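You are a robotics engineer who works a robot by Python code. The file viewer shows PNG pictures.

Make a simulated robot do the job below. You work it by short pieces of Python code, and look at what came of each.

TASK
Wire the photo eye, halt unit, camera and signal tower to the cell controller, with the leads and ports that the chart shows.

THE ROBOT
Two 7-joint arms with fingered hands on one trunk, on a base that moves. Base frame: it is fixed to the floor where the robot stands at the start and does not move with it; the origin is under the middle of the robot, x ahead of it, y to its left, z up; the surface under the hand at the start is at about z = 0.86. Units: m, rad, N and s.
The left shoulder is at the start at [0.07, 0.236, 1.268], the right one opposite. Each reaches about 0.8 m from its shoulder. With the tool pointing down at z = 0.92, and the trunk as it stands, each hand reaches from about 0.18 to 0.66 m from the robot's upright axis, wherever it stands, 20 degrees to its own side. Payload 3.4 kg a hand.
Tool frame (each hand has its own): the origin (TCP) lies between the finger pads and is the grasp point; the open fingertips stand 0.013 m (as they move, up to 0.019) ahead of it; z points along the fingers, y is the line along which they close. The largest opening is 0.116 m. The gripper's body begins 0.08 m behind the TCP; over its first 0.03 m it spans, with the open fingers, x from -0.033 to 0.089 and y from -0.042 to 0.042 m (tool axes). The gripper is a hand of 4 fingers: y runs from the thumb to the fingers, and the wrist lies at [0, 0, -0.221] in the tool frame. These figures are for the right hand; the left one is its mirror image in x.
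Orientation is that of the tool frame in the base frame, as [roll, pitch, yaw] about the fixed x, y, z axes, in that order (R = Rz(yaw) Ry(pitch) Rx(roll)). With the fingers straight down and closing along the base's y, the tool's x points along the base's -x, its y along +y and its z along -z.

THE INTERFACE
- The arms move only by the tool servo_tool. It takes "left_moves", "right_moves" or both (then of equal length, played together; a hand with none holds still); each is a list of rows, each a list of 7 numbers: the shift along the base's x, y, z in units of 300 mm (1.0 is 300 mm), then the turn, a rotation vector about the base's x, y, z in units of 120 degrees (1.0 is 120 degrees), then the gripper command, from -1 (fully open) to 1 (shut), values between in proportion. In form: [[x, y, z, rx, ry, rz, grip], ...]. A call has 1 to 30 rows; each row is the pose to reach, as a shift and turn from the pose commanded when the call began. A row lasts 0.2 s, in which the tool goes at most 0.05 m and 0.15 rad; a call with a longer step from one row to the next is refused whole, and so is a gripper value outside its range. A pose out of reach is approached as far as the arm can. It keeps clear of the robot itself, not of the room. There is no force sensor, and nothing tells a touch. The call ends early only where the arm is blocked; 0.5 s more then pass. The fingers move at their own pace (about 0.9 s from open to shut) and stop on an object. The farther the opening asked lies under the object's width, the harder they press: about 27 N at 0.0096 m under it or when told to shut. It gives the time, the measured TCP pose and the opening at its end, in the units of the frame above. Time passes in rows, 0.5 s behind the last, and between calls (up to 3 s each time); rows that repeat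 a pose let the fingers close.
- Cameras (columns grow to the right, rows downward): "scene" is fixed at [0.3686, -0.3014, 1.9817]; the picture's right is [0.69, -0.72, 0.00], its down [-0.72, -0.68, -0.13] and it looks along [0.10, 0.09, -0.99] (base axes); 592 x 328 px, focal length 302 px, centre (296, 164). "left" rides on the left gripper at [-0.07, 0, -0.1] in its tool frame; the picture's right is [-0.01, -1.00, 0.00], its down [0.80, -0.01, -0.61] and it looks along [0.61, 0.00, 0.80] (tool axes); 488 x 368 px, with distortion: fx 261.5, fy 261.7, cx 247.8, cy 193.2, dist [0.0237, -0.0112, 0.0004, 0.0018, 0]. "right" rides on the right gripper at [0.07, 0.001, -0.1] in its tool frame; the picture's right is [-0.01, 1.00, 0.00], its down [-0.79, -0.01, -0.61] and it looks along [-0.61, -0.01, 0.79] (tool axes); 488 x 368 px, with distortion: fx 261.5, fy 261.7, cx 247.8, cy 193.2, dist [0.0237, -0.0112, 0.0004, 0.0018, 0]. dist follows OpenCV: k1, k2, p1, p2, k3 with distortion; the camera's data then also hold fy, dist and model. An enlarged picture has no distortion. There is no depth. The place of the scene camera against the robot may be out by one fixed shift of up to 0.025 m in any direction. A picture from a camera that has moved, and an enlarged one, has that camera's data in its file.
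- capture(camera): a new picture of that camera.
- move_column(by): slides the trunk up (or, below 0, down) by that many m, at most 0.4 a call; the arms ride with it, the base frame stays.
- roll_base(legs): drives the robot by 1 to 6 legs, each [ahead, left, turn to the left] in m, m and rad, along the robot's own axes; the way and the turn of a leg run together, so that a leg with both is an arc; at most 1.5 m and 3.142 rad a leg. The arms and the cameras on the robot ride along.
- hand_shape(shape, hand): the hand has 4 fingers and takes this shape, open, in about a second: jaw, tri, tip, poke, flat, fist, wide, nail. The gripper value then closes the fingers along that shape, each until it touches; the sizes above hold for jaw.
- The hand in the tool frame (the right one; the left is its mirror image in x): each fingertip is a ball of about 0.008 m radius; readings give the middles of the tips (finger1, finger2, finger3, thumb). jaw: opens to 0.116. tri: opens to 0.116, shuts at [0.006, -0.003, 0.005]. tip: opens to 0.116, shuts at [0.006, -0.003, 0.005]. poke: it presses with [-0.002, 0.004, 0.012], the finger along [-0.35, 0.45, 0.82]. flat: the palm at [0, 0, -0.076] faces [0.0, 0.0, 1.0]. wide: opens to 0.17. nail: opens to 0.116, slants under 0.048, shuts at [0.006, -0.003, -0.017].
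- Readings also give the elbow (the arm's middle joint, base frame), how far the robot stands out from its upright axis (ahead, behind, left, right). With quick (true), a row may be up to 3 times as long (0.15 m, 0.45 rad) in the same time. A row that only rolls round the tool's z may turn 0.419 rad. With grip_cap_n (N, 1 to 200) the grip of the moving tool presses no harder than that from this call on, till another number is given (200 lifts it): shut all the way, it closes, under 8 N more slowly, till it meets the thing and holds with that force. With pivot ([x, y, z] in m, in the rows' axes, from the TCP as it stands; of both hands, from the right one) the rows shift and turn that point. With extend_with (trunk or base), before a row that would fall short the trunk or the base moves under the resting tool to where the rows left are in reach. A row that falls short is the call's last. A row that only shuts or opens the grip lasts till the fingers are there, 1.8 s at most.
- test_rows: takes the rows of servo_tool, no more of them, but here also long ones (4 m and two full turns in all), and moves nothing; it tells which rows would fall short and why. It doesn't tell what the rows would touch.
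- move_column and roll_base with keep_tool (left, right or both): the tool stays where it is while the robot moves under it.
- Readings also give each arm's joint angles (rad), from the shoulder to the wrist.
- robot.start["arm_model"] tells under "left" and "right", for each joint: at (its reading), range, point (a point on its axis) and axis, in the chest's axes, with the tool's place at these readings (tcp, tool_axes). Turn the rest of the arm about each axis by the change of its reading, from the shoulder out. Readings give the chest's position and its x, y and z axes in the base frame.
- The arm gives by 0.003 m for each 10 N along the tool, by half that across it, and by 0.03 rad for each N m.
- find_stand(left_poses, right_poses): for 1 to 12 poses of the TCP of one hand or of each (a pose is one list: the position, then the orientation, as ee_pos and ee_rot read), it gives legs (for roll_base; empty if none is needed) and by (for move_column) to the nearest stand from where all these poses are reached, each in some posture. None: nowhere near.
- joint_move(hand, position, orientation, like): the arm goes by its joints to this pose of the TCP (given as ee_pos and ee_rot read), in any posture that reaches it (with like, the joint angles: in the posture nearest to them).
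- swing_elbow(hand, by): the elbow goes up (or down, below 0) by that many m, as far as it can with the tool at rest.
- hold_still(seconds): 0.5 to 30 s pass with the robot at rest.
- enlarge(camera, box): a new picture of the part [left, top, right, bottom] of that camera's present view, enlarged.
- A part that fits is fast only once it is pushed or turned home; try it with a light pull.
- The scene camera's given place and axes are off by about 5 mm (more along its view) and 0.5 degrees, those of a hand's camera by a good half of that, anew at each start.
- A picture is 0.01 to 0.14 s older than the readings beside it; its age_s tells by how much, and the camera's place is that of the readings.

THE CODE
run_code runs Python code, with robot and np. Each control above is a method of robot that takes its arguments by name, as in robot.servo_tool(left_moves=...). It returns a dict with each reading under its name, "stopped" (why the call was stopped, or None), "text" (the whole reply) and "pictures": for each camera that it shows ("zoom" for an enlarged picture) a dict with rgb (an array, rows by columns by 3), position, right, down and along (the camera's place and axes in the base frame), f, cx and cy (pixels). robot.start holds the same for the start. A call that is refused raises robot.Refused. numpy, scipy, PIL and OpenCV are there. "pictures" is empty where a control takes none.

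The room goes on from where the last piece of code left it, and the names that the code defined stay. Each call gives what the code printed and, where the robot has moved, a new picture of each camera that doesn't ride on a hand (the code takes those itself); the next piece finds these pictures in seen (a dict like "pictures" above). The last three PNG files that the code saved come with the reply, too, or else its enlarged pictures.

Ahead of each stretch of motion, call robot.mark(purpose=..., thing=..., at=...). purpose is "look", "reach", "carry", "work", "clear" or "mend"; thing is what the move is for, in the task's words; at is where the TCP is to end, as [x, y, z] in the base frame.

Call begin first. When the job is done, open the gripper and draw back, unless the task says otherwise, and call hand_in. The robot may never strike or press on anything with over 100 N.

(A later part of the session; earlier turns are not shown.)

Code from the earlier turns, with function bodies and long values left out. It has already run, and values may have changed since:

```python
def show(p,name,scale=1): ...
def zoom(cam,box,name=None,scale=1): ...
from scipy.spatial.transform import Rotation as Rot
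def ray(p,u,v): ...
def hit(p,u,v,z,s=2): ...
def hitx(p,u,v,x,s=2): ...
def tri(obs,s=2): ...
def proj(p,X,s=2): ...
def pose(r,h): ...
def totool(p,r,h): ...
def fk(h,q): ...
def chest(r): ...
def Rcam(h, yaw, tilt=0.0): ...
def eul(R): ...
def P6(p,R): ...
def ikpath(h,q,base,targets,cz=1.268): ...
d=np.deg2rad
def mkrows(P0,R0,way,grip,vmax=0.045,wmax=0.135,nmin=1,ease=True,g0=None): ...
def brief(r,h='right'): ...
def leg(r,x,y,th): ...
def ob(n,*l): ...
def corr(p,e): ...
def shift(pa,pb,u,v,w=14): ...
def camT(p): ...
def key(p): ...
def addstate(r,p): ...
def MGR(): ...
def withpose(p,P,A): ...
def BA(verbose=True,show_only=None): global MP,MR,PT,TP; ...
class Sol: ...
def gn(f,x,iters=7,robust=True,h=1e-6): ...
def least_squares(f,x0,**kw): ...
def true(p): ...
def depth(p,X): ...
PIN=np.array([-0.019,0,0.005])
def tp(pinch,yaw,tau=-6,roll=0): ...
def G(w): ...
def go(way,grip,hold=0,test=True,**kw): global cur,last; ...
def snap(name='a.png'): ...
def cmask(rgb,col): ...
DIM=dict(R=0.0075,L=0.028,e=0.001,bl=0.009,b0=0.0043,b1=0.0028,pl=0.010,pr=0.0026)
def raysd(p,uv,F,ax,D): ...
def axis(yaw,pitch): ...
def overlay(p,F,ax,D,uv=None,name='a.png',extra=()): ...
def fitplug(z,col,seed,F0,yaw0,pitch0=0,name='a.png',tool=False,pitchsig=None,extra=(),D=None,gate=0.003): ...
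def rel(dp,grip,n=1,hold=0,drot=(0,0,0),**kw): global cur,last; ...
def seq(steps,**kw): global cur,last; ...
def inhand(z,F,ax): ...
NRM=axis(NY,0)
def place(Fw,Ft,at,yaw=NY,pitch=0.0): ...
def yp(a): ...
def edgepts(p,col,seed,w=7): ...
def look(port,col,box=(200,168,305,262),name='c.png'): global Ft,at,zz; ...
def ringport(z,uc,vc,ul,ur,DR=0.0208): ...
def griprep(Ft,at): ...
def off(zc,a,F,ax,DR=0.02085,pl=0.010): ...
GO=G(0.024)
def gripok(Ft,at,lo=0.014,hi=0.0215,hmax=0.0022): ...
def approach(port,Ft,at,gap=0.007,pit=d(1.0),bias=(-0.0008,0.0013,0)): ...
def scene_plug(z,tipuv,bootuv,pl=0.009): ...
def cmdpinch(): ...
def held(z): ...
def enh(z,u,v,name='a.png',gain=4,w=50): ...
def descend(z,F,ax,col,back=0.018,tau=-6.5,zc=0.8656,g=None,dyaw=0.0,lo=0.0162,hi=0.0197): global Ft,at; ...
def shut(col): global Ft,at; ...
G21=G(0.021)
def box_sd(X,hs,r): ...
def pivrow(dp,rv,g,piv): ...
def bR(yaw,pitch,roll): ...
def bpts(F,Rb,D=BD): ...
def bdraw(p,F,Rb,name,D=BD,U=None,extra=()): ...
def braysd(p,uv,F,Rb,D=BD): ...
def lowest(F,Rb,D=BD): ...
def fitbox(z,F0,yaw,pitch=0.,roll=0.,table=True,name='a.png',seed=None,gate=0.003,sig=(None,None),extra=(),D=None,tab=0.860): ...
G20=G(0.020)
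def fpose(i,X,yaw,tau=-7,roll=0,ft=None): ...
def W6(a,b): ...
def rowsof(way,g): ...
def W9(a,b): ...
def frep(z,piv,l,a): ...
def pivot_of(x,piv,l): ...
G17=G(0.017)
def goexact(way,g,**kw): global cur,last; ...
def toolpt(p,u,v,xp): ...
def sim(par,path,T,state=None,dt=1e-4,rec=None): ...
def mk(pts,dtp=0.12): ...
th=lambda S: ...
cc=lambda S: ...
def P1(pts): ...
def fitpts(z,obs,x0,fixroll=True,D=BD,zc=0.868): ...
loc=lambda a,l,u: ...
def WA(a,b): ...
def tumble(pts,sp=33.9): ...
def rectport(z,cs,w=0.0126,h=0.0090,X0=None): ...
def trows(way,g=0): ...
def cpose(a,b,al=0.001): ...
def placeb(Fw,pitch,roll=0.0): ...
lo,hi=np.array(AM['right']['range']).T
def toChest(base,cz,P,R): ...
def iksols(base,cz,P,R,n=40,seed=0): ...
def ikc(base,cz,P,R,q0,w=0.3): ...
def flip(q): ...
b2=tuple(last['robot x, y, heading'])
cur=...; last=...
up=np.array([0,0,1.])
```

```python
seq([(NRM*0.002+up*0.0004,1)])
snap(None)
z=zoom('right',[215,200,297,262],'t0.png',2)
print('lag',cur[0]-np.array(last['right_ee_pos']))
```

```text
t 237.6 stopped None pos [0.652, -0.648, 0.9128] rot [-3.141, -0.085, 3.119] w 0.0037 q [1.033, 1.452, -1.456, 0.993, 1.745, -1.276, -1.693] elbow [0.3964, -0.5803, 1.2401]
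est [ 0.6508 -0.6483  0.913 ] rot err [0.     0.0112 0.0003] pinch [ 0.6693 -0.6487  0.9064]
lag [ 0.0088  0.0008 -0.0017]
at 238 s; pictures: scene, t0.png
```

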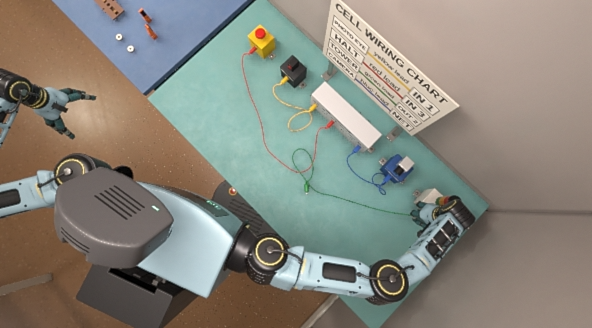

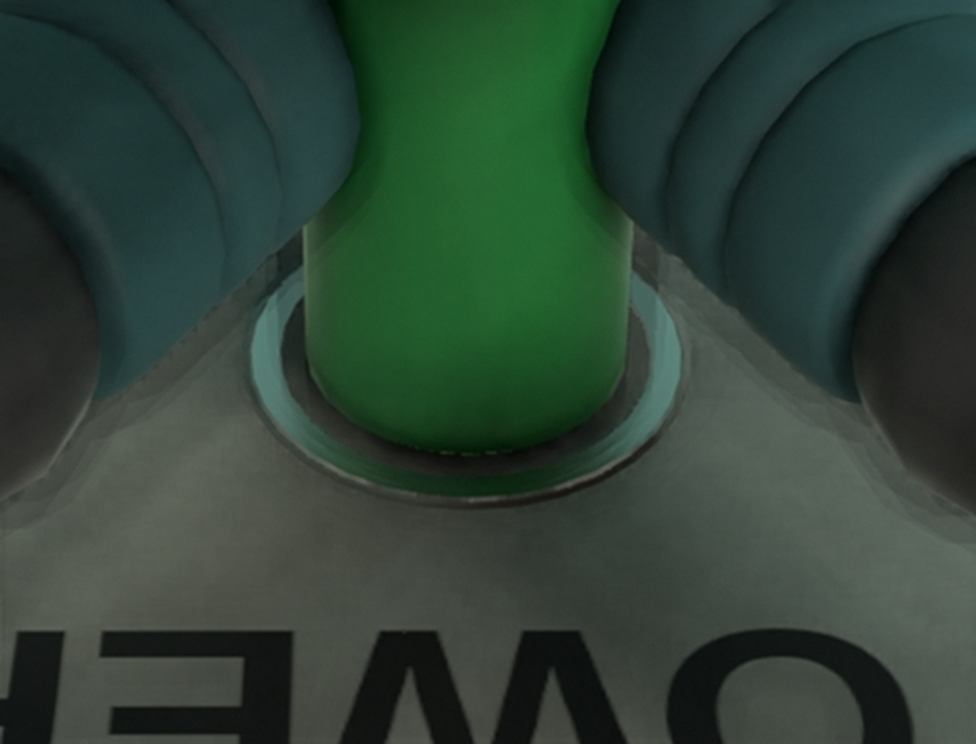

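```python
seq([(-NRM*0.004,1),(-NRM*0.008,1),(-NRM*0.0108,1)])
snap(None)
z=zoom('right',[215,200,297,262],'t0.png',2)
print('lag',cur[0]-np.array(last['right_ee_pos']))
```

```text
t 238.6 stopped None pos [0.6498, -0.6482, 0.9126] rot [3.141, -0.077, 3.119] w 0.0037 q [1.025, 1.491, -1.456, 1.052, 1.747, -1.255, -1.672] elbow [0.3896, -0.5856, 1.2462]
est [ 0.6499 -0.648   0.9124] rot err [ 0.0006  0.0025 -0.    ] pinch [ 0.6685 -0.6484  0.906 ]
lag [ 0.0002  0.0013 -0.0015]
at 239 s; pictures: scene, t0.png
```

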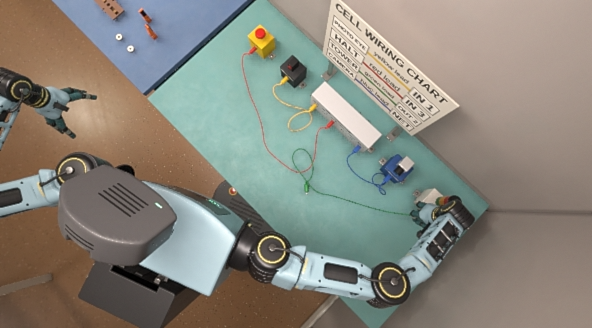

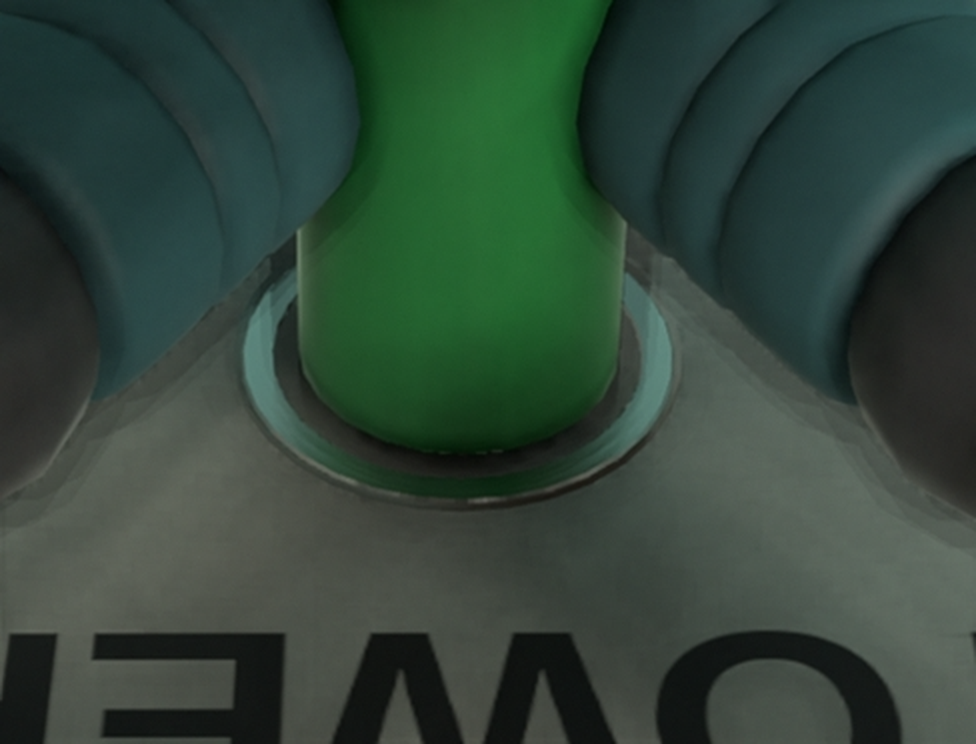

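```python
seq([(-NRM*0.002,1)])
snap(None)
z=zoom('right',[215,200,297,262],'t0.png',2)
print('lag',cur[0]-np.array(last['right_ee_pos']))
```

```text
t 239.3 stopped None pos [0.6487, -0.6472, 0.9118] rot [3.139, -0.071, 3.118] w 0.0037 q [1.019, 1.501, -1.456, 1.07, 1.751, -1.244, -1.665] elbow [0.3859, -0.585, 1.2432]
est [ 0.6488 -0.6471  0.9112] rot err [ 0.0021 -0.0022 -0.0019] pinch [ 0.6674 -0.6475  0.9048]
lag [-0.0007  0.0003 -0.0007]
at 239 s; pictures: scene, t0.png
```

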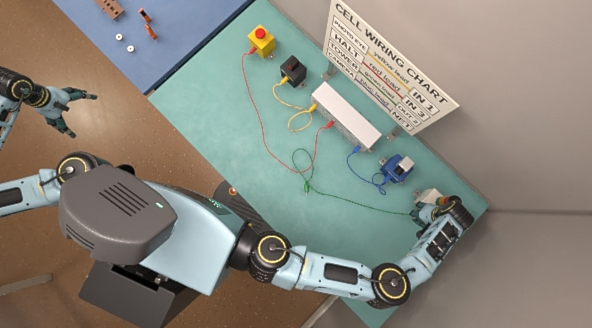

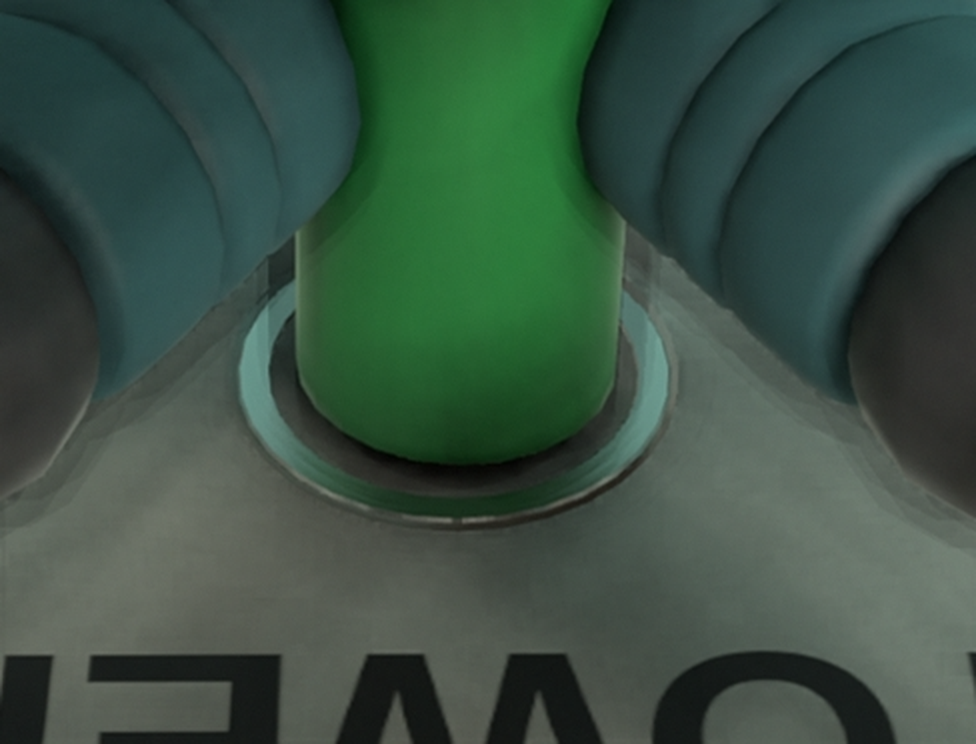

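```python
robot.mark(purpose='clear',thing='green plug in the signal tower port',at=[0.648,-0.647,0.912])
seq([(np.zeros(3),G21),(np.zeros(3),G21)])
snap(None)
z=zoom('right',[215,200,297,262],'t0.png',2)
print('lag',cur[0]-np.array(last['right_ee_pos']))
```

```text
t 240.4 stopped None pos [0.6473, -0.6475, 0.9106] rot [3.14, -0.076, 3.122] w 0.0231 q [1.019, 1.501, -1.457, 1.068, 1.752, -1.246, -1.669] elbow [0.3859, -0.585, 1.2432]
est [ 0.6476 -0.6472  0.9111] rot err [0.0013 0.0028 0.0016] pinch [ 0.6661 -0.6476  0.9047]
lag [0.0007 0.0006 0.0005]
at 240 s; pictures: scene, t0.png
```

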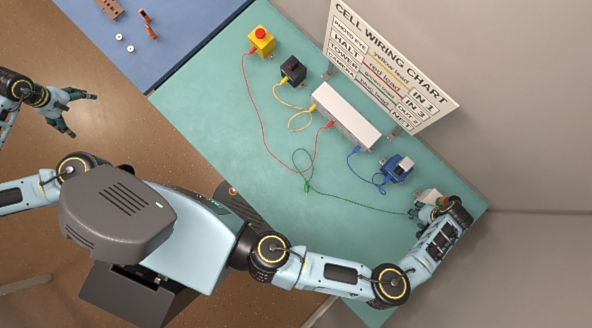

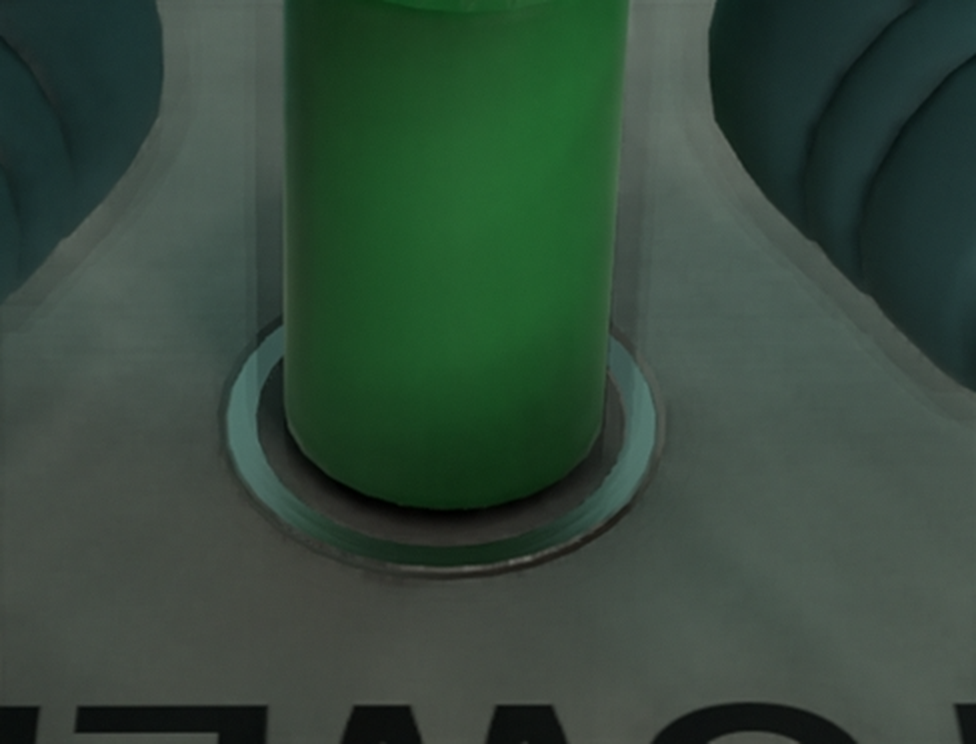

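```python
robot.mark(purpose='work',thing='green plug into the signal tower port',at=[0.650,-0.648,0.911])
seq([(np.array([0,0,-0.0007]),1),(np.array([0,0,-0.0007]),1),(NRM*0.004-up*0.0006,1),(NRM*0.008-up*0.0004,1),(NRM*0.0118-up*0.0002,1)])
snap(None)
z=zoom('right',[215,200,297,262],'t0.png',2)
print('lag',cur[0]-np.array(last['right_ee_pos']))
```

```text
t 242.9 stopped None pos [0.649, -0.6479, 0.9124] rot [-3.141, -0.087, 3.121] w 0.0036 q [1.025, 1.454, -1.449, 1.0, 1.744, -1.272, -1.689] elbow [0.3943, -0.5793, 1.2404]
est [ 0.6493 -0.6471  0.9119] rot err [0.001  0.0132 0.0021] pinch [ 0.6678 -0.6475  0.9052]
lag [ 0.0108  0.0008 -0.0015]
at 243 s; pictures: scene, t0.png
```

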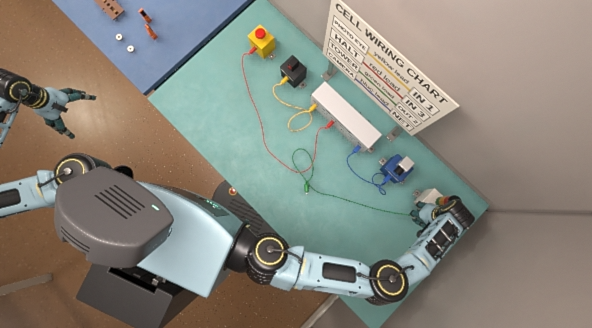

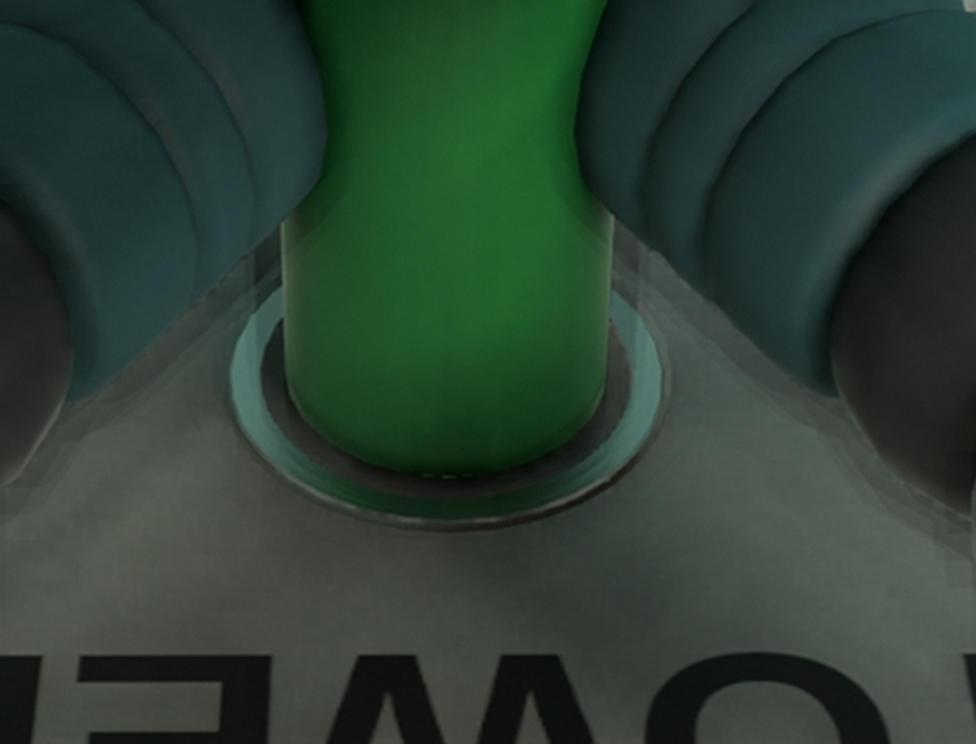

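```python
seq([(-NRM*0.0045,1),(-NRM*0.009,1),(-NRM*0.0122,1)])
snap(None)
z=zoom('right',[215,200,297,262],'t0.png',2)
print('lag',cur[0]-np.array(last['right_ee_pos']))
```

```text
t 243.9 stopped None pos [0.6484, -0.6468, 0.9114] rot [3.142, -0.074, 3.12] w 0.0036 q [1.012, 1.497, -1.449, 1.066, 1.749, -1.246, -1.665] elbow [0.3886, -0.5846, 1.247]
est [ 0.6479 -0.6467  0.9113] rot err [0.0001 0.0006 0.0006] pinch [ 0.6665 -0.647   0.905 ]
lag [-0.0008 -0.0001 -0.0005]
at 244 s; pictures: scene, t0.png
```

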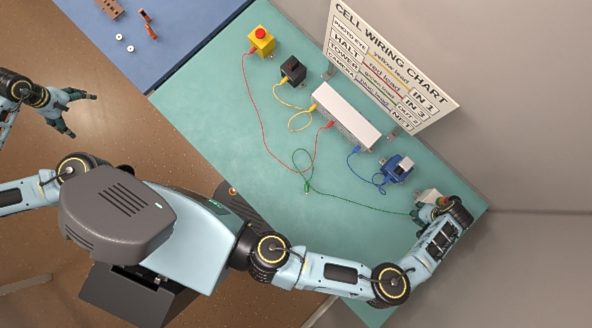

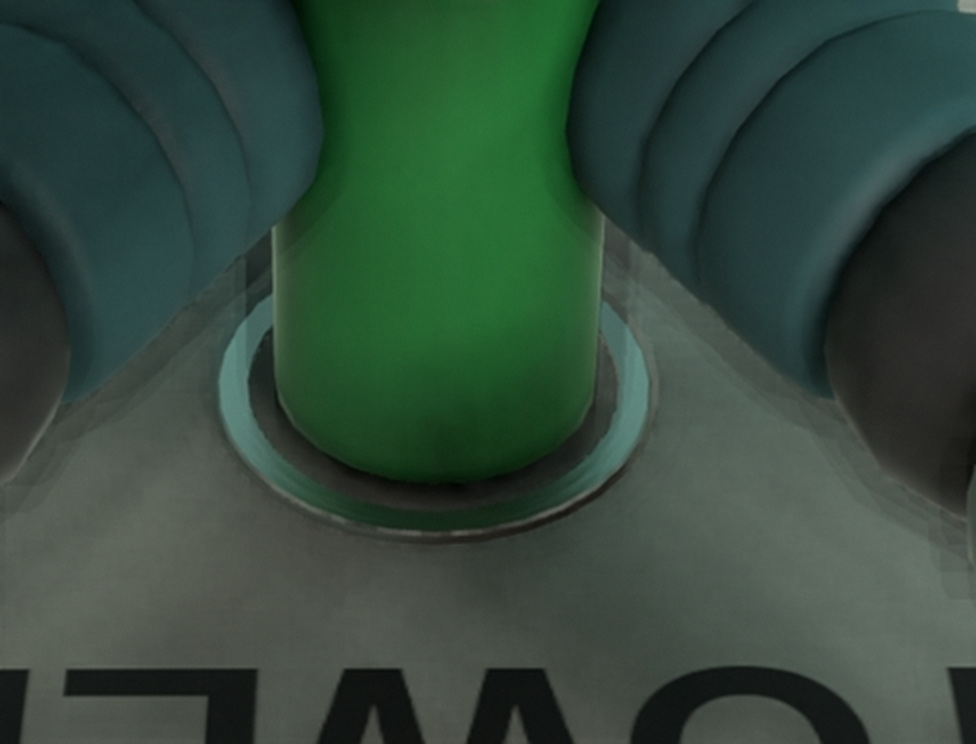

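```python
seq([(NRM*0.003,1),(NRM*0.0065,1),(NRM*0.0065,1),(NRM*0.0025,1)])
robot.mark(purpose='clear',thing='green plug in the signal tower port',at=[0.62,-0.64,0.96])
seq([(np.zeros(3),G21),(np.zeros(3),G21)])
snap(None)
z=zoom('right',[215,200,297,262],'t0.png',2)
print('lag',cur[0]-np.array(last['right_ee_pos']))
zs=zoom('scene',[270,135,350,205],'s.png',2)
```

```text
t 245.2 stopped None pos [0.6486, -0.647, 0.9117] rot [3.14, -0.078, 3.123] w 0.0036 q [1.012, 1.489, -1.445, 1.052, 1.749, -1.253, -1.674] elbow [0.3888, -0.5849, 1.2417]
t 246.3 stopped None pos [0.6505, -0.6467, 0.9123] rot [3.139, -0.076, 3.122] w 0.0226 q [1.012, 1.489, -1.443, 1.051, 1.749, -1.251, -1.674] elbow [0.3888, -0.5849, 1.2417]
est [ 0.6502 -0.6466  0.9111] rot err [0.0022 0.0029 0.0015] pinch [ 0.6687 -0.6469  0.9047]
lag [-0.0004 -0.0002 -0.0014]
at 246 s; pictures: scene, t0.png, s.png
```

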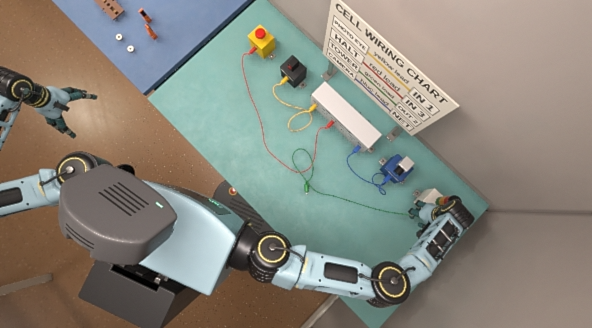

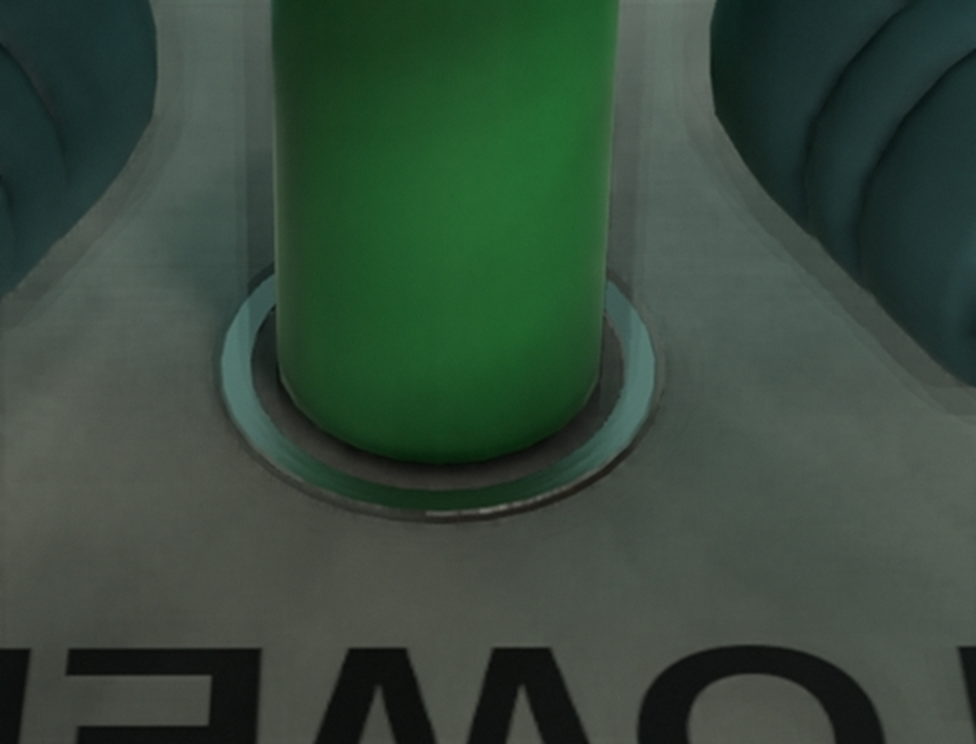

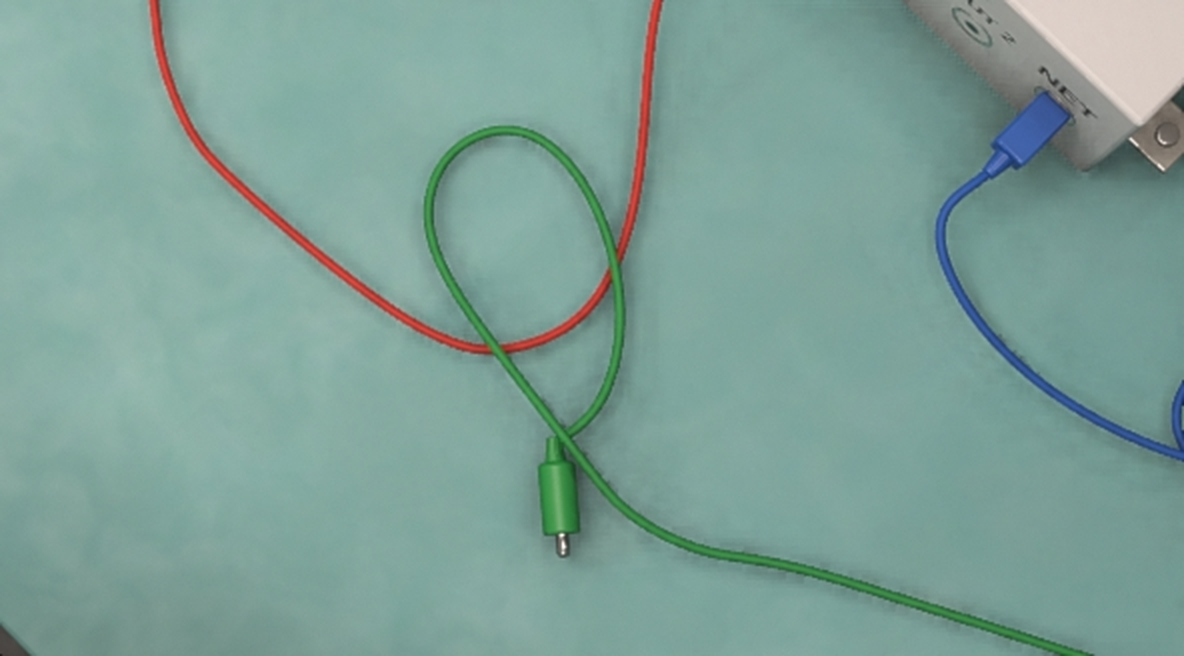

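```python
print(PIN, DIM, G17,G20,G21,GO)
print({k:v for k,v in last.items() if k not in('text','pictures')})
zs2=zoom('scene',[288,172,328,200],'s.png',2)
```

```text
[-0.019  0.     0.005] {'R': 0.0075, 'L': 0.0282, 'e': 0.0015, 'bl': 0.0102, 'b0': 0.00457, 'b1': 0.0028, 'pl': 0.009, 'pr': 0.0026} 0.6896551724137931 0.6379310344827587 0.6206896551724137 0.5689655172413792
{'stopped': None, 'clock': 246.3, 'left_ee_pos': [0.1242, 0.3658, 1.0897], 'left_ee_rot': [3.141, 0.004, -1.222], 'left_gripper_width': 0.1158, 'left_shape': 'jaw', 'left_fingertips': [[-0.0188, 0.0656, 0.0043], [0.0187, 0.0656, 0.0046], [0.019, -0.0664, 0.005], [-0.0194, -0.0651, 0.0053]], 'left_joint angles': [1.487, 2.396, -1.37, 2.365, -1.428, 1.627, -0.023], 'left_elbow': [-0.1503, 0.2299, 1.2901], 'right_ee_pos': [0.6505, -0.6467, 0.9123], 'right_ee_rot': [3.139, -0.076, 3.122], 'right_gripper_width': 0.0226, 'right_shape': 'tip', 'right_fingertips': [[0.0193, 0.0183, 0.0043], [-0.0185, 0.0196, 0.0048], [-0.0189, -0.0203, 0.0051], [0.0188, -0.0196, 0.005]], 'right_joint angles': [1.012, 1.489, -1.443, 1.051, 1.749, -1.251, -1.674], 'right_elbow': [0.3888, -0.5849, 1.2417], "right joints allow a turn about the tool's z of": [4.538, -1.222], 'trunk travel left (down, up)': [-0.773, 0.167], 'robot x, y, heading': [0.1095, -0.1478, 0.353], 'stands out': [0.403, 0.263, 0.572, 0.72], 'chest position': [0.1075, -0.1498, 1.2692], 'chest axes': [[0.9387, 0.3448, -0.0006], [-0.3448, 0.9387, 0.0005], [0.0007, -0.0003, 1.0]]}
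at 246 s; pictures: s.png
```

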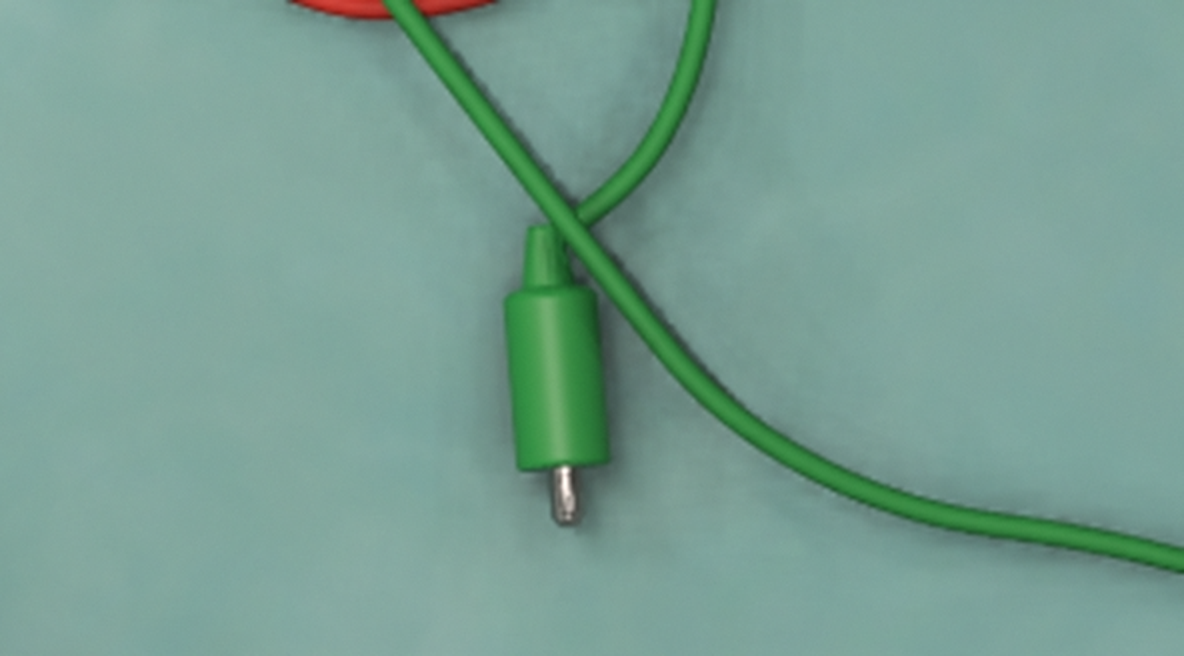

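```python
F0,a0=scene_plug(zs2,(567,525),(541,226)); yw=np.rad2deg(np.arctan2(a0[1],a0[0])); print(F0,a0,yw)
ps=true(zs2)
strand=[hit(ps,u,v,0.864) for u,v in [(400,5),(490,125),(580,230),(665,341),(722,404),(800,462),(900,502),(1100,545)]]
nl=np.array([-a0[1],a0[0],0])
for s in strand: print(np.round(s,4),'behind %.1f left %.1f'%(-(s-F0)@a0*1e3,(s-F0)@nl*1e3))
w=F0-a0*0.003
way=[tp([0.660,-0.645,0.940],-1.3,-4.2),tp([0.60,-0.56,0.975],-25,-5),tp([0.53,-0.40,0.965],-85,-6.5),tp([w[0]+0.005,w[1]-0.01,0.925],yw+5,-7.3),tp([w[0],w[1],0.900],yw,-7.3),tp([w[0],w[1],0.8656],yw,-7.3)]
print(trows(way))
q=np.array(last['right_joint angles'])
for cz in (1.269,1.32,1.36):
    q=np.array(last['right_joint angles']); print(cz)
    for P,R in way+[tp([0.56,-0.28,0.93],-65,-6),tp([0.676,-0.284,0.905],-1.3,-5)]:
        q,e,el=ikc(b2,cz,P,R,q); print('  ',np.round(q,2),'%.4f'%e,np.round(el,3))
print(lo,hi)
```

```text
len 0.046887438970847004
[ 0.4448 -0.3029  0.8675] [-0.664  -0.7477  0.    ] -131.60699804196875
[ 0.4804 -0.2341  0.864 ] behind 75.1 left -19.1
[ 0.4764 -0.2575  0.864 ] behind 55.0 left -6.5
[ 0.4741 -0.2791  0.864 ] behind 37.3 left 6.2
[ 0.4707 -0.3008  0.864 ] behind 18.8 left 18.0
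[ 0.4697 -0.314   0.864 ] behind 8.2 left 26.0
[ 0.4715 -0.3291  0.864 ] behind -1.8 left 37.4
[ 0.4777 -0.3447  0.864 ] behind -9.3 left 52.4
[ 0.4944 -0.3718  0.864 ] behind -18.6 left 82.9
right hand would fall short: row 4, 5 (row 4: joint 4 at its end (1 is at the shoulder); short by 0.028 m and 0.175 rad; another posture of the arm reaches the last pose; with extend_with the robot looks for a place from which the rows are in reach)
right fingertips at the last pose, as now bent (base frame): [[0.486, -0.285, 0.87], [0.462, -0.314, 0.866], [0.432, -0.288, 0.866], [0.457, -0.26, 0.87]]
1.269
   [ 1.04  1.59 -1.41  1.18  1.72 -1.31 -1.63] 0.0000 [ 0.373 -0.593  1.262]
   [ 1.06  1.84 -1.38  1.77  1.71 -1.31 -0.88] 0.0000 [ 0.315 -0.611  1.297]
   [ 1.04  1.8  -1.38  2.3   1.53 -1.17  0.76] 0.0000 [ 0.326 -0.609  1.292]
   [ 0.92  1.54 -1.46  2.46  1.1  -1.15  1.99] 0.0178 [ 0.382 -0.588  1.249]
   [ 0.83  1.47 -1.48  2.46  0.95 -1.14  2.18] 0.0103 [ 0.39  -0.582  1.235]
   [ 0.77  1.44 -1.54  2.43  0.81 -1.08  2.24] 0.0000 [ 0.393 -0.579  1.224]
   [ 1.04  1.29 -1.38  2.13  1.36 -1.31  0.75] 0.0000 [ 0.431 -0.552  1.223]
   [ 1.13  1.04 -1.41  1.59  1.42 -1.4  -0.65] 0.0000 [ 0.474 -0.5    1.204]
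1.32
   [ 0.97  1.51 -1.48  1.09  1.78 -1.18 -1.66] 0.0000 [ 0.388 -0.585  1.297]
   [ 0.97  1.78 -1.45  1.71  1.69 -1.16 -0.88] 0.0000 [ 0.332 -0.608  1.339]
   [ 0.95  1.72 -1.46  2.22  1.41 -1.04  0.79] 0.0000 [ 0.344 -0.605  1.331]
   [ 0.84  1.5  -1.59  2.44  0.87 -1.05  2.1 ] 0.0000 [ 0.386 -0.585  1.288]
   [ 0.8   1.41 -1.62  2.38  0.77 -1.05  2.26] 0.0000 [ 0.398 -0.575  1.269]
   [ 0.75  1.33 -1.65  2.28  0.69 -0.99  2.29] 0.0000 [ 0.405 -0.566  1.252]
   [ 1.06  1.24 -1.55  2.05  1.28 -1.17  0.76] 0.0000 [ 0.44  -0.542  1.264]
   [ 1.14  0.98 -1.57  1.49  1.43 -1.25 -0.67] 0.0000 [ 0.481 -0.487  1.248]
1.36
   [ 0.9   1.42 -1.51  0.98  1.84 -1.1  -1.71] 0.0000 [ 0.402 -0.574  1.318]
   [ 0.91  1.7  -1.49  1.64  1.69 -1.06 -0.89] 0.0000 [ 0.348 -0.603  1.367]
   [ 0.89  1.64 -1.51  2.15  1.33 -0.95  0.81] 0.0000 [ 0.36  -0.599  1.356]
   [ 0.76  1.41 -1.61  2.33  0.77 -0.99  2.14] 0.0000 [ 0.395 -0.576  1.308]
   [ 0.71  1.32 -1.62  2.26  0.68 -0.98  2.28] 0.0000 [ 0.404 -0.565  1.288]
   [ 0.67  1.25 -1.65  2.15  0.62 -0.92  2.31] 0.0000 [ 0.409 -0.554  1.27 ]
   [ 1.01  1.18 -1.61  1.96  1.23 -1.08  0.75] 0.0000 [ 0.445 -0.532  1.291]
   [ 1.1   0.92 -1.62  1.39  1.43 -1.16 -0.7 ] 0.0000 [ 0.484 -0.473  1.274]
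[-1.1519 -0.4014 -2.5656  0.0349 -2.8623 -2.0071 -3.002 ] [2.9671 2.5656 2.5656 2.5133 2.8623 2.0071 3.002 ]
at 246 s; pictures: scene
```

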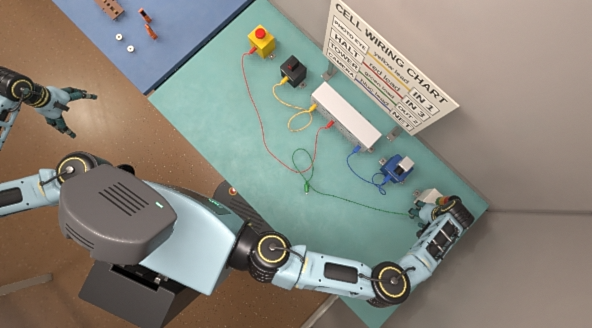

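```python
robot.mark(purpose='clear',thing='green plug in the signal tower port',at=[0.65,-0.647,0.992])
last=robot.move_column(by=0.08); brief(last)
cur=(cur[0]+np.array([0,0,0.08]),cur[1]); snap(None); print(cur[0],last['chest position'])
way=[tp([0.615,-0.575,0.985],-22,-5),tp([0.53,-0.41,0.96],-80,-6.5),tp([w[0]+0.006,w[1]-0.012,0.915],yw+6,-7.3),tp([w[0],w[1],0.897],yw,-7.3)]
robot.mark(purpose='reach',thing='free plug of the green lead',at=[float(x) for x in way[-1][0]])
go(way,G21)
p=snap('a.png')
z=zoom('right',[170,110,330,260],'b.png',2)
```

```text
t 247.9 stopped None pos [0.651, -0.6469, 0.9901] rot [3.139, -0.076, 3.122] w 0.0219 q [1.1, 1.492, -1.536, 1.056, 1.758, -1.251, -1.674] elbow [0.3876, -0.5852, 1.3244]
est [ 0.6503 -0.6469  0.9898] rot err [0.0029 0.0022 0.0021] pinch [ 0.6689 -0.6473  0.9834]
[ 0.6501 -0.6469  0.9909] [0.1087, -0.1487, 1.3445]
t 252.6 stopped None pos [0.4588, -0.2866, 0.9026] rot [3.141, -0.125, 0.843] w 0.022 q [0.817, 1.326, -1.695, 2.283, 0.712, -0.997, 2.29] elbow [0.4036, -0.5666, 1.2794]
18 rows; want [ 0.4588 -0.2871  0.9044]
est [ 0.4588 -0.2863  0.9029] rot err [-0.0022  0.0011 -0.0014] pinch [ 0.4466 -0.2999  0.8956]
at 253 s; pictures: scene, a.png, b.png
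```

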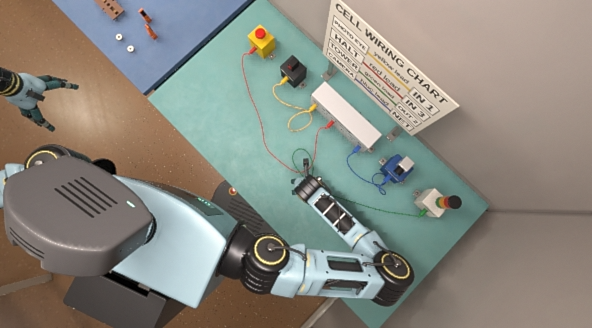

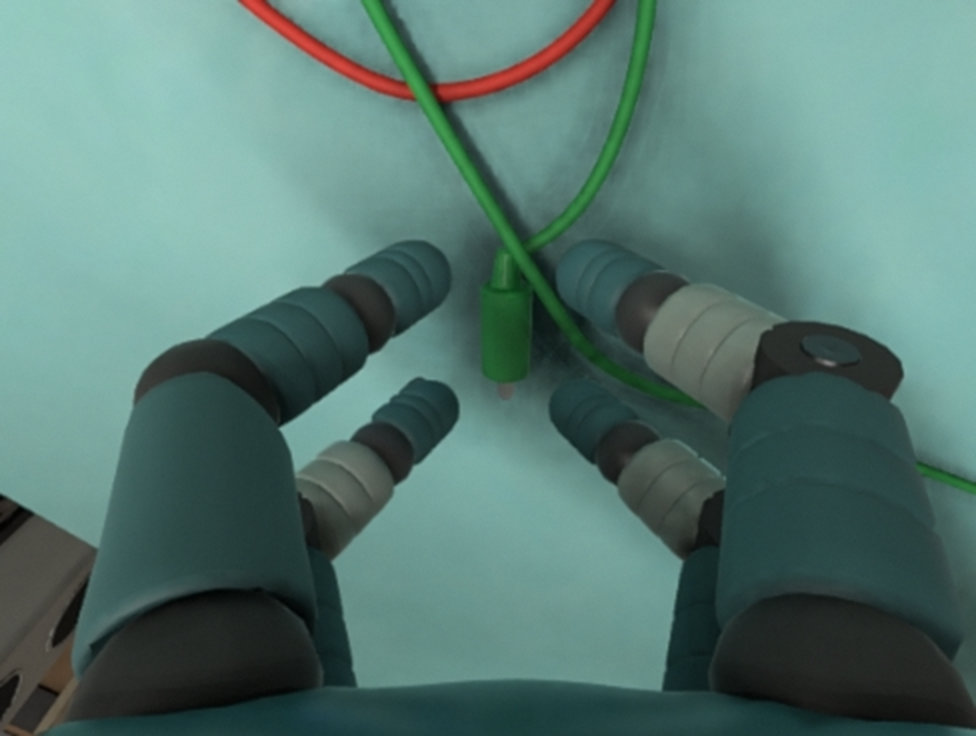

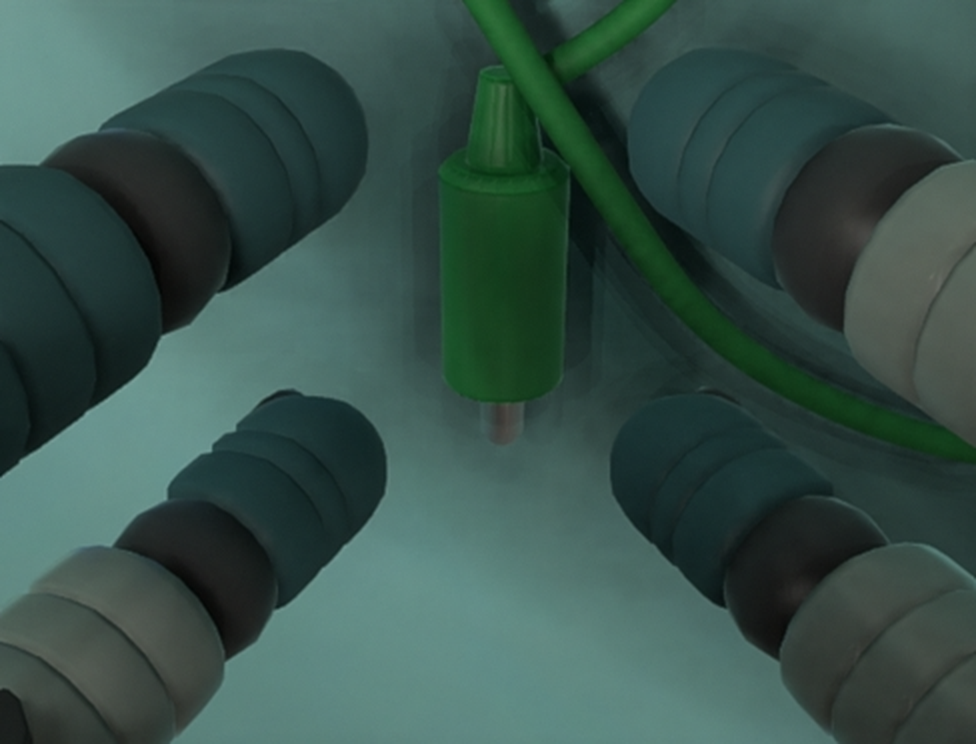

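```python
F,ax=fitplug(z,'green',None,F0,d(yw),0,pitchsig=0.01,name='c.png')
ph=true(p)
nl=np.array([-ax[1],ax[0],0])
# scene strand polyline rays; find the height at which hand-camera points meet it
sc=np.array([(400,5),(490,125),(580,230),(665,341),(722,404),(800,462),(900,502),(1100,545)],float)
scd=np.vstack([np.linspace(sc[i],sc[i+1],30) for i in range(len(sc)-1)])
shift=F-F0; shift[2]=0; print('shift',shift)
for uv in [(420,88),(460,160),(490,207),(520,252),(550,300),(580,343),(620,374),(660,393)]:
    best=None
    for h in np.arange(0.860,0.885,0.0005):
        A=hit(ph,*uv,h); e=min(np.linalg.norm(hit(ps,u,v,h)+shift-A) for u,v in scd[::2])
        if best is None or e<best[0]: best=(e,h,A)
    A=best[2]; print(uv,'h %.4f e %.4f'%(best[1],best[0]),'behind %.1f left %.1f'%(-(A-F)@ax*1e3,(A-F)@nl*1e3))
```

```text
front [ 0.4446 -0.3036  0.8678] yaw -132.0 pitch -0.0 res 0.27 224 614
shift [-0.0002 -0.0006  0.    ]
(420, 88) h 0.8675 e 0.0017 behind 75.9 left -20.8
(460, 160) h 0.8745 e 0.0005 behind 61.2 left -11.5
(490, 207) h 0.8740 e 0.0001 behind 50.4 left -4.4
(520, 252) h 0.8750 e 0.0001 behind 39.4 left 3.3
(550, 300) h 0.8750 e 0.0003 behind 26.3 left 11.7
(580, 343) h 0.8760 e 0.0002 behind 13.9 left 20.7
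(620, 374) h 0.8685 e 0.0001 behind -0.2 left 35.1
(660, 393) h 0.8680 e 0.0001 behind -7.2 left 48.5
at 253 s; pictures: c.png
```

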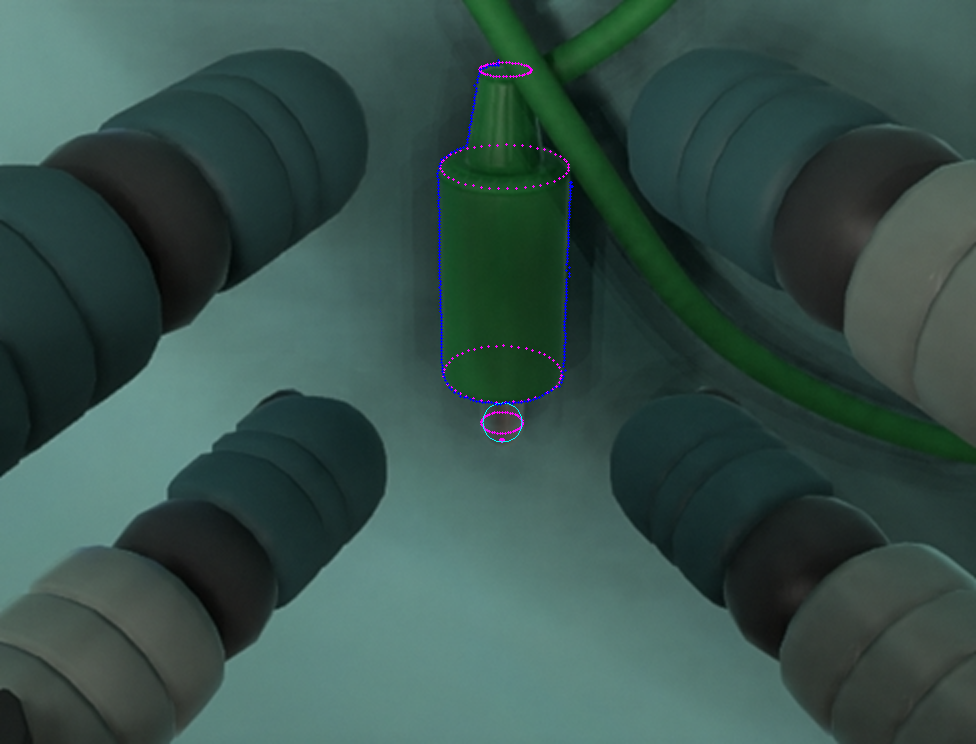

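```python
P,R=TP[key(z)]; e=P+R@PIN-cmdpinch(); e[2]=0; print(e)
ey=np.rad2deg(Rot.from_matrix(R@cur[1].T).as_rotvec()[2]); yw2=np.rad2deg(yp(ax)[0])-ey
def pw(back,zz): 
    w=F-ax*back-0.5*e; return tp([w[0],w[1],zz],yw2,-7.3)
goexact([pw(0.002,0.886),pw(0.002,0.875),pw(0.005,0.8715),pw(0.012,0.871),pw(0.018,0.871)],G21)
p=snap('a.png')
z=zoom('right',[190,140,315,260],'b.png',2)
F,ax=fitplug(z,'green',None,F,*yp(ax),pitchsig=0.01,name='c.png',gate=0.002)
```

```text
[-0.0001  0.0007  0.    ]
t 254.2 stopped None pos [0.4685, -0.2779, 0.8795] rot [-3.141, -0.123, 0.845] w 0.022 q [0.791, 1.241, -1.691, 2.18, 0.7, -0.974, 2.293] elbow [0.4147, -0.5535, 1.2597]
est [ 0.468  -0.2767  0.8792] rot err [-0.003  0.002  0.005] pinch [ 0.4558 -0.2903  0.8719]
front [ 0.451  -0.2956  0.8902] yaw -130.8 pitch -0.0 res 0.15 37 583
at 254 s; pictures: scene, a.png, b.png, c.png
```

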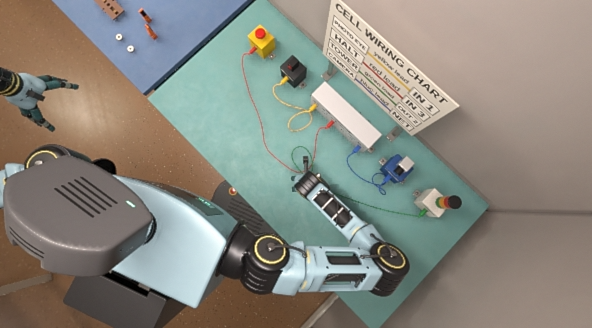

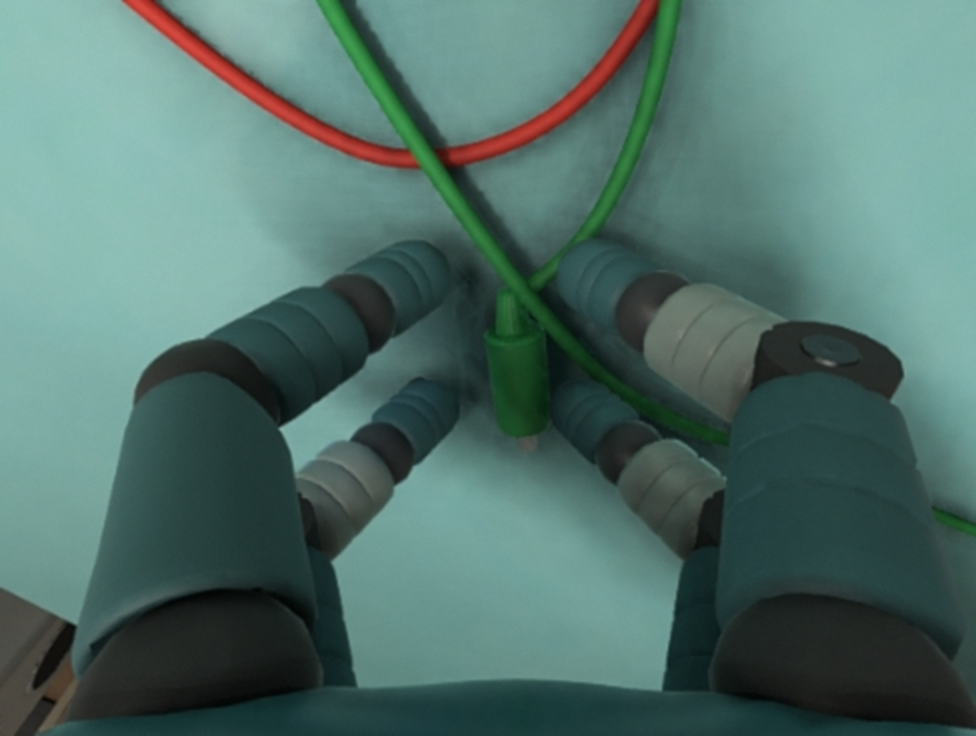

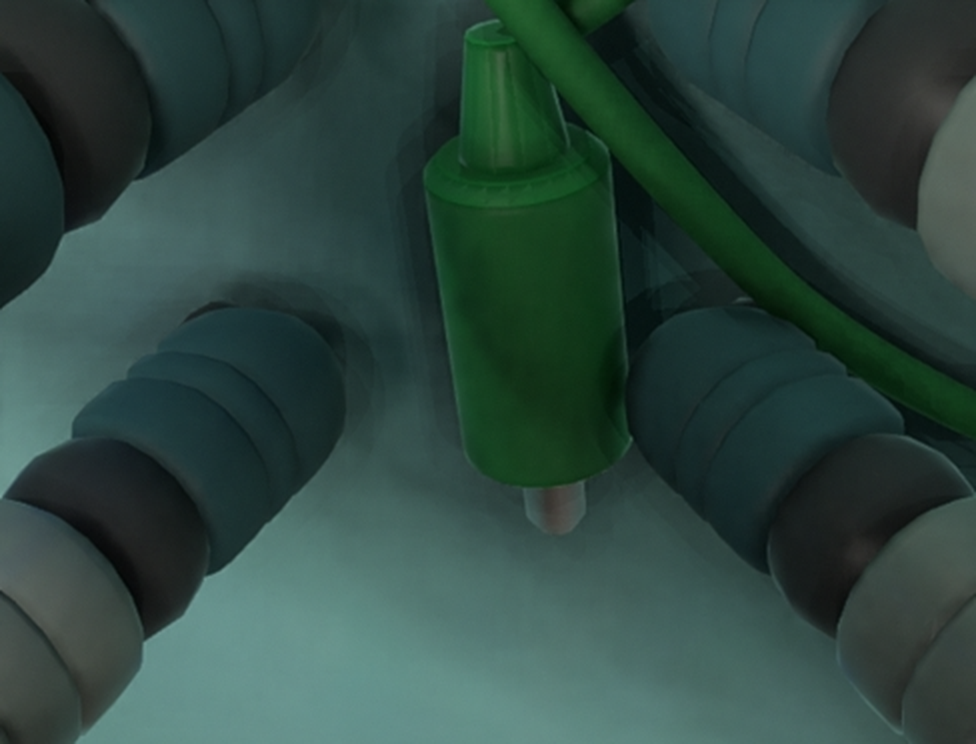

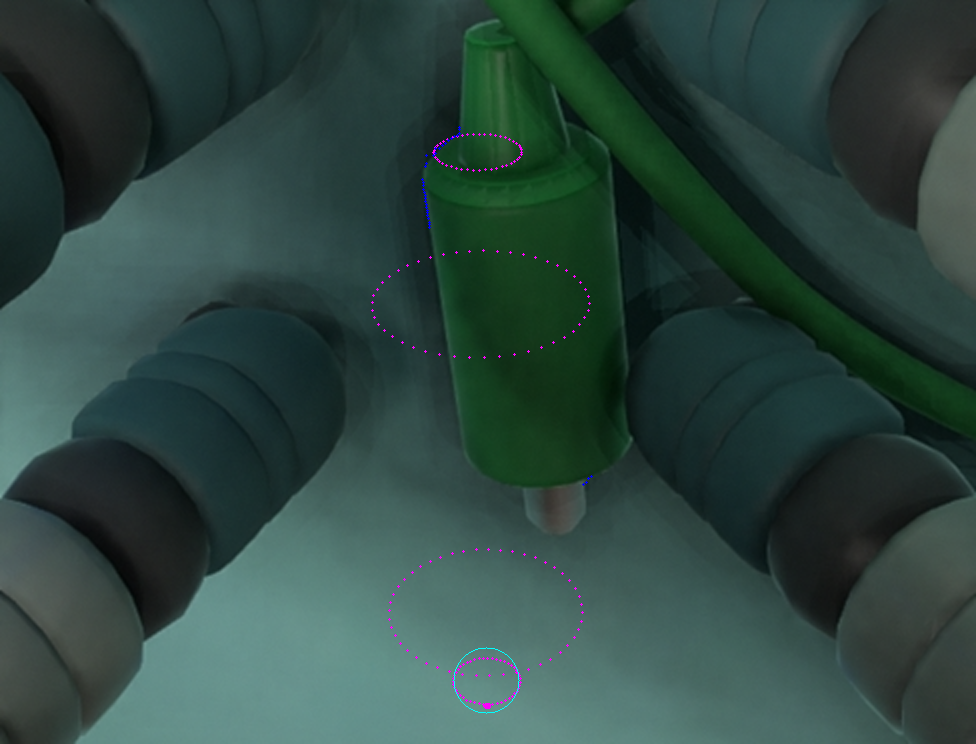

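```python
pz=true(z)
A=hit(pz,555,508,0.8678); B=hit(pz,490,38,0.8678); a=(A-B)/np.linalg.norm(A-B); print(np.linalg.norm(A-B))
F,ax=fitplug(z,'green',None,B+a*0.0384,np.arctan2(a[1],a[0]),0,pitchsig=0.01,name='c.png',gate=0.002)
Ft,at=inhand(z,F,ax); griprep(Ft,at)
z3=zoom('right',[200,100,330,200],'b.png',2)
zs3=zoom('scene',[280,140,345,205],'s.png',2)
```

```text
0.04459094908846257
front [ 0.4553 -0.2994  0.8672] yaw -125.1 pitch -0.1 res 0.22 309 583
pinch 7.8 mm behind front; axis off: y 4.8, z(beyond tips) 4.7 mm; skew 6.6
at 254 s; pictures: c.png, b.png, s.png
```

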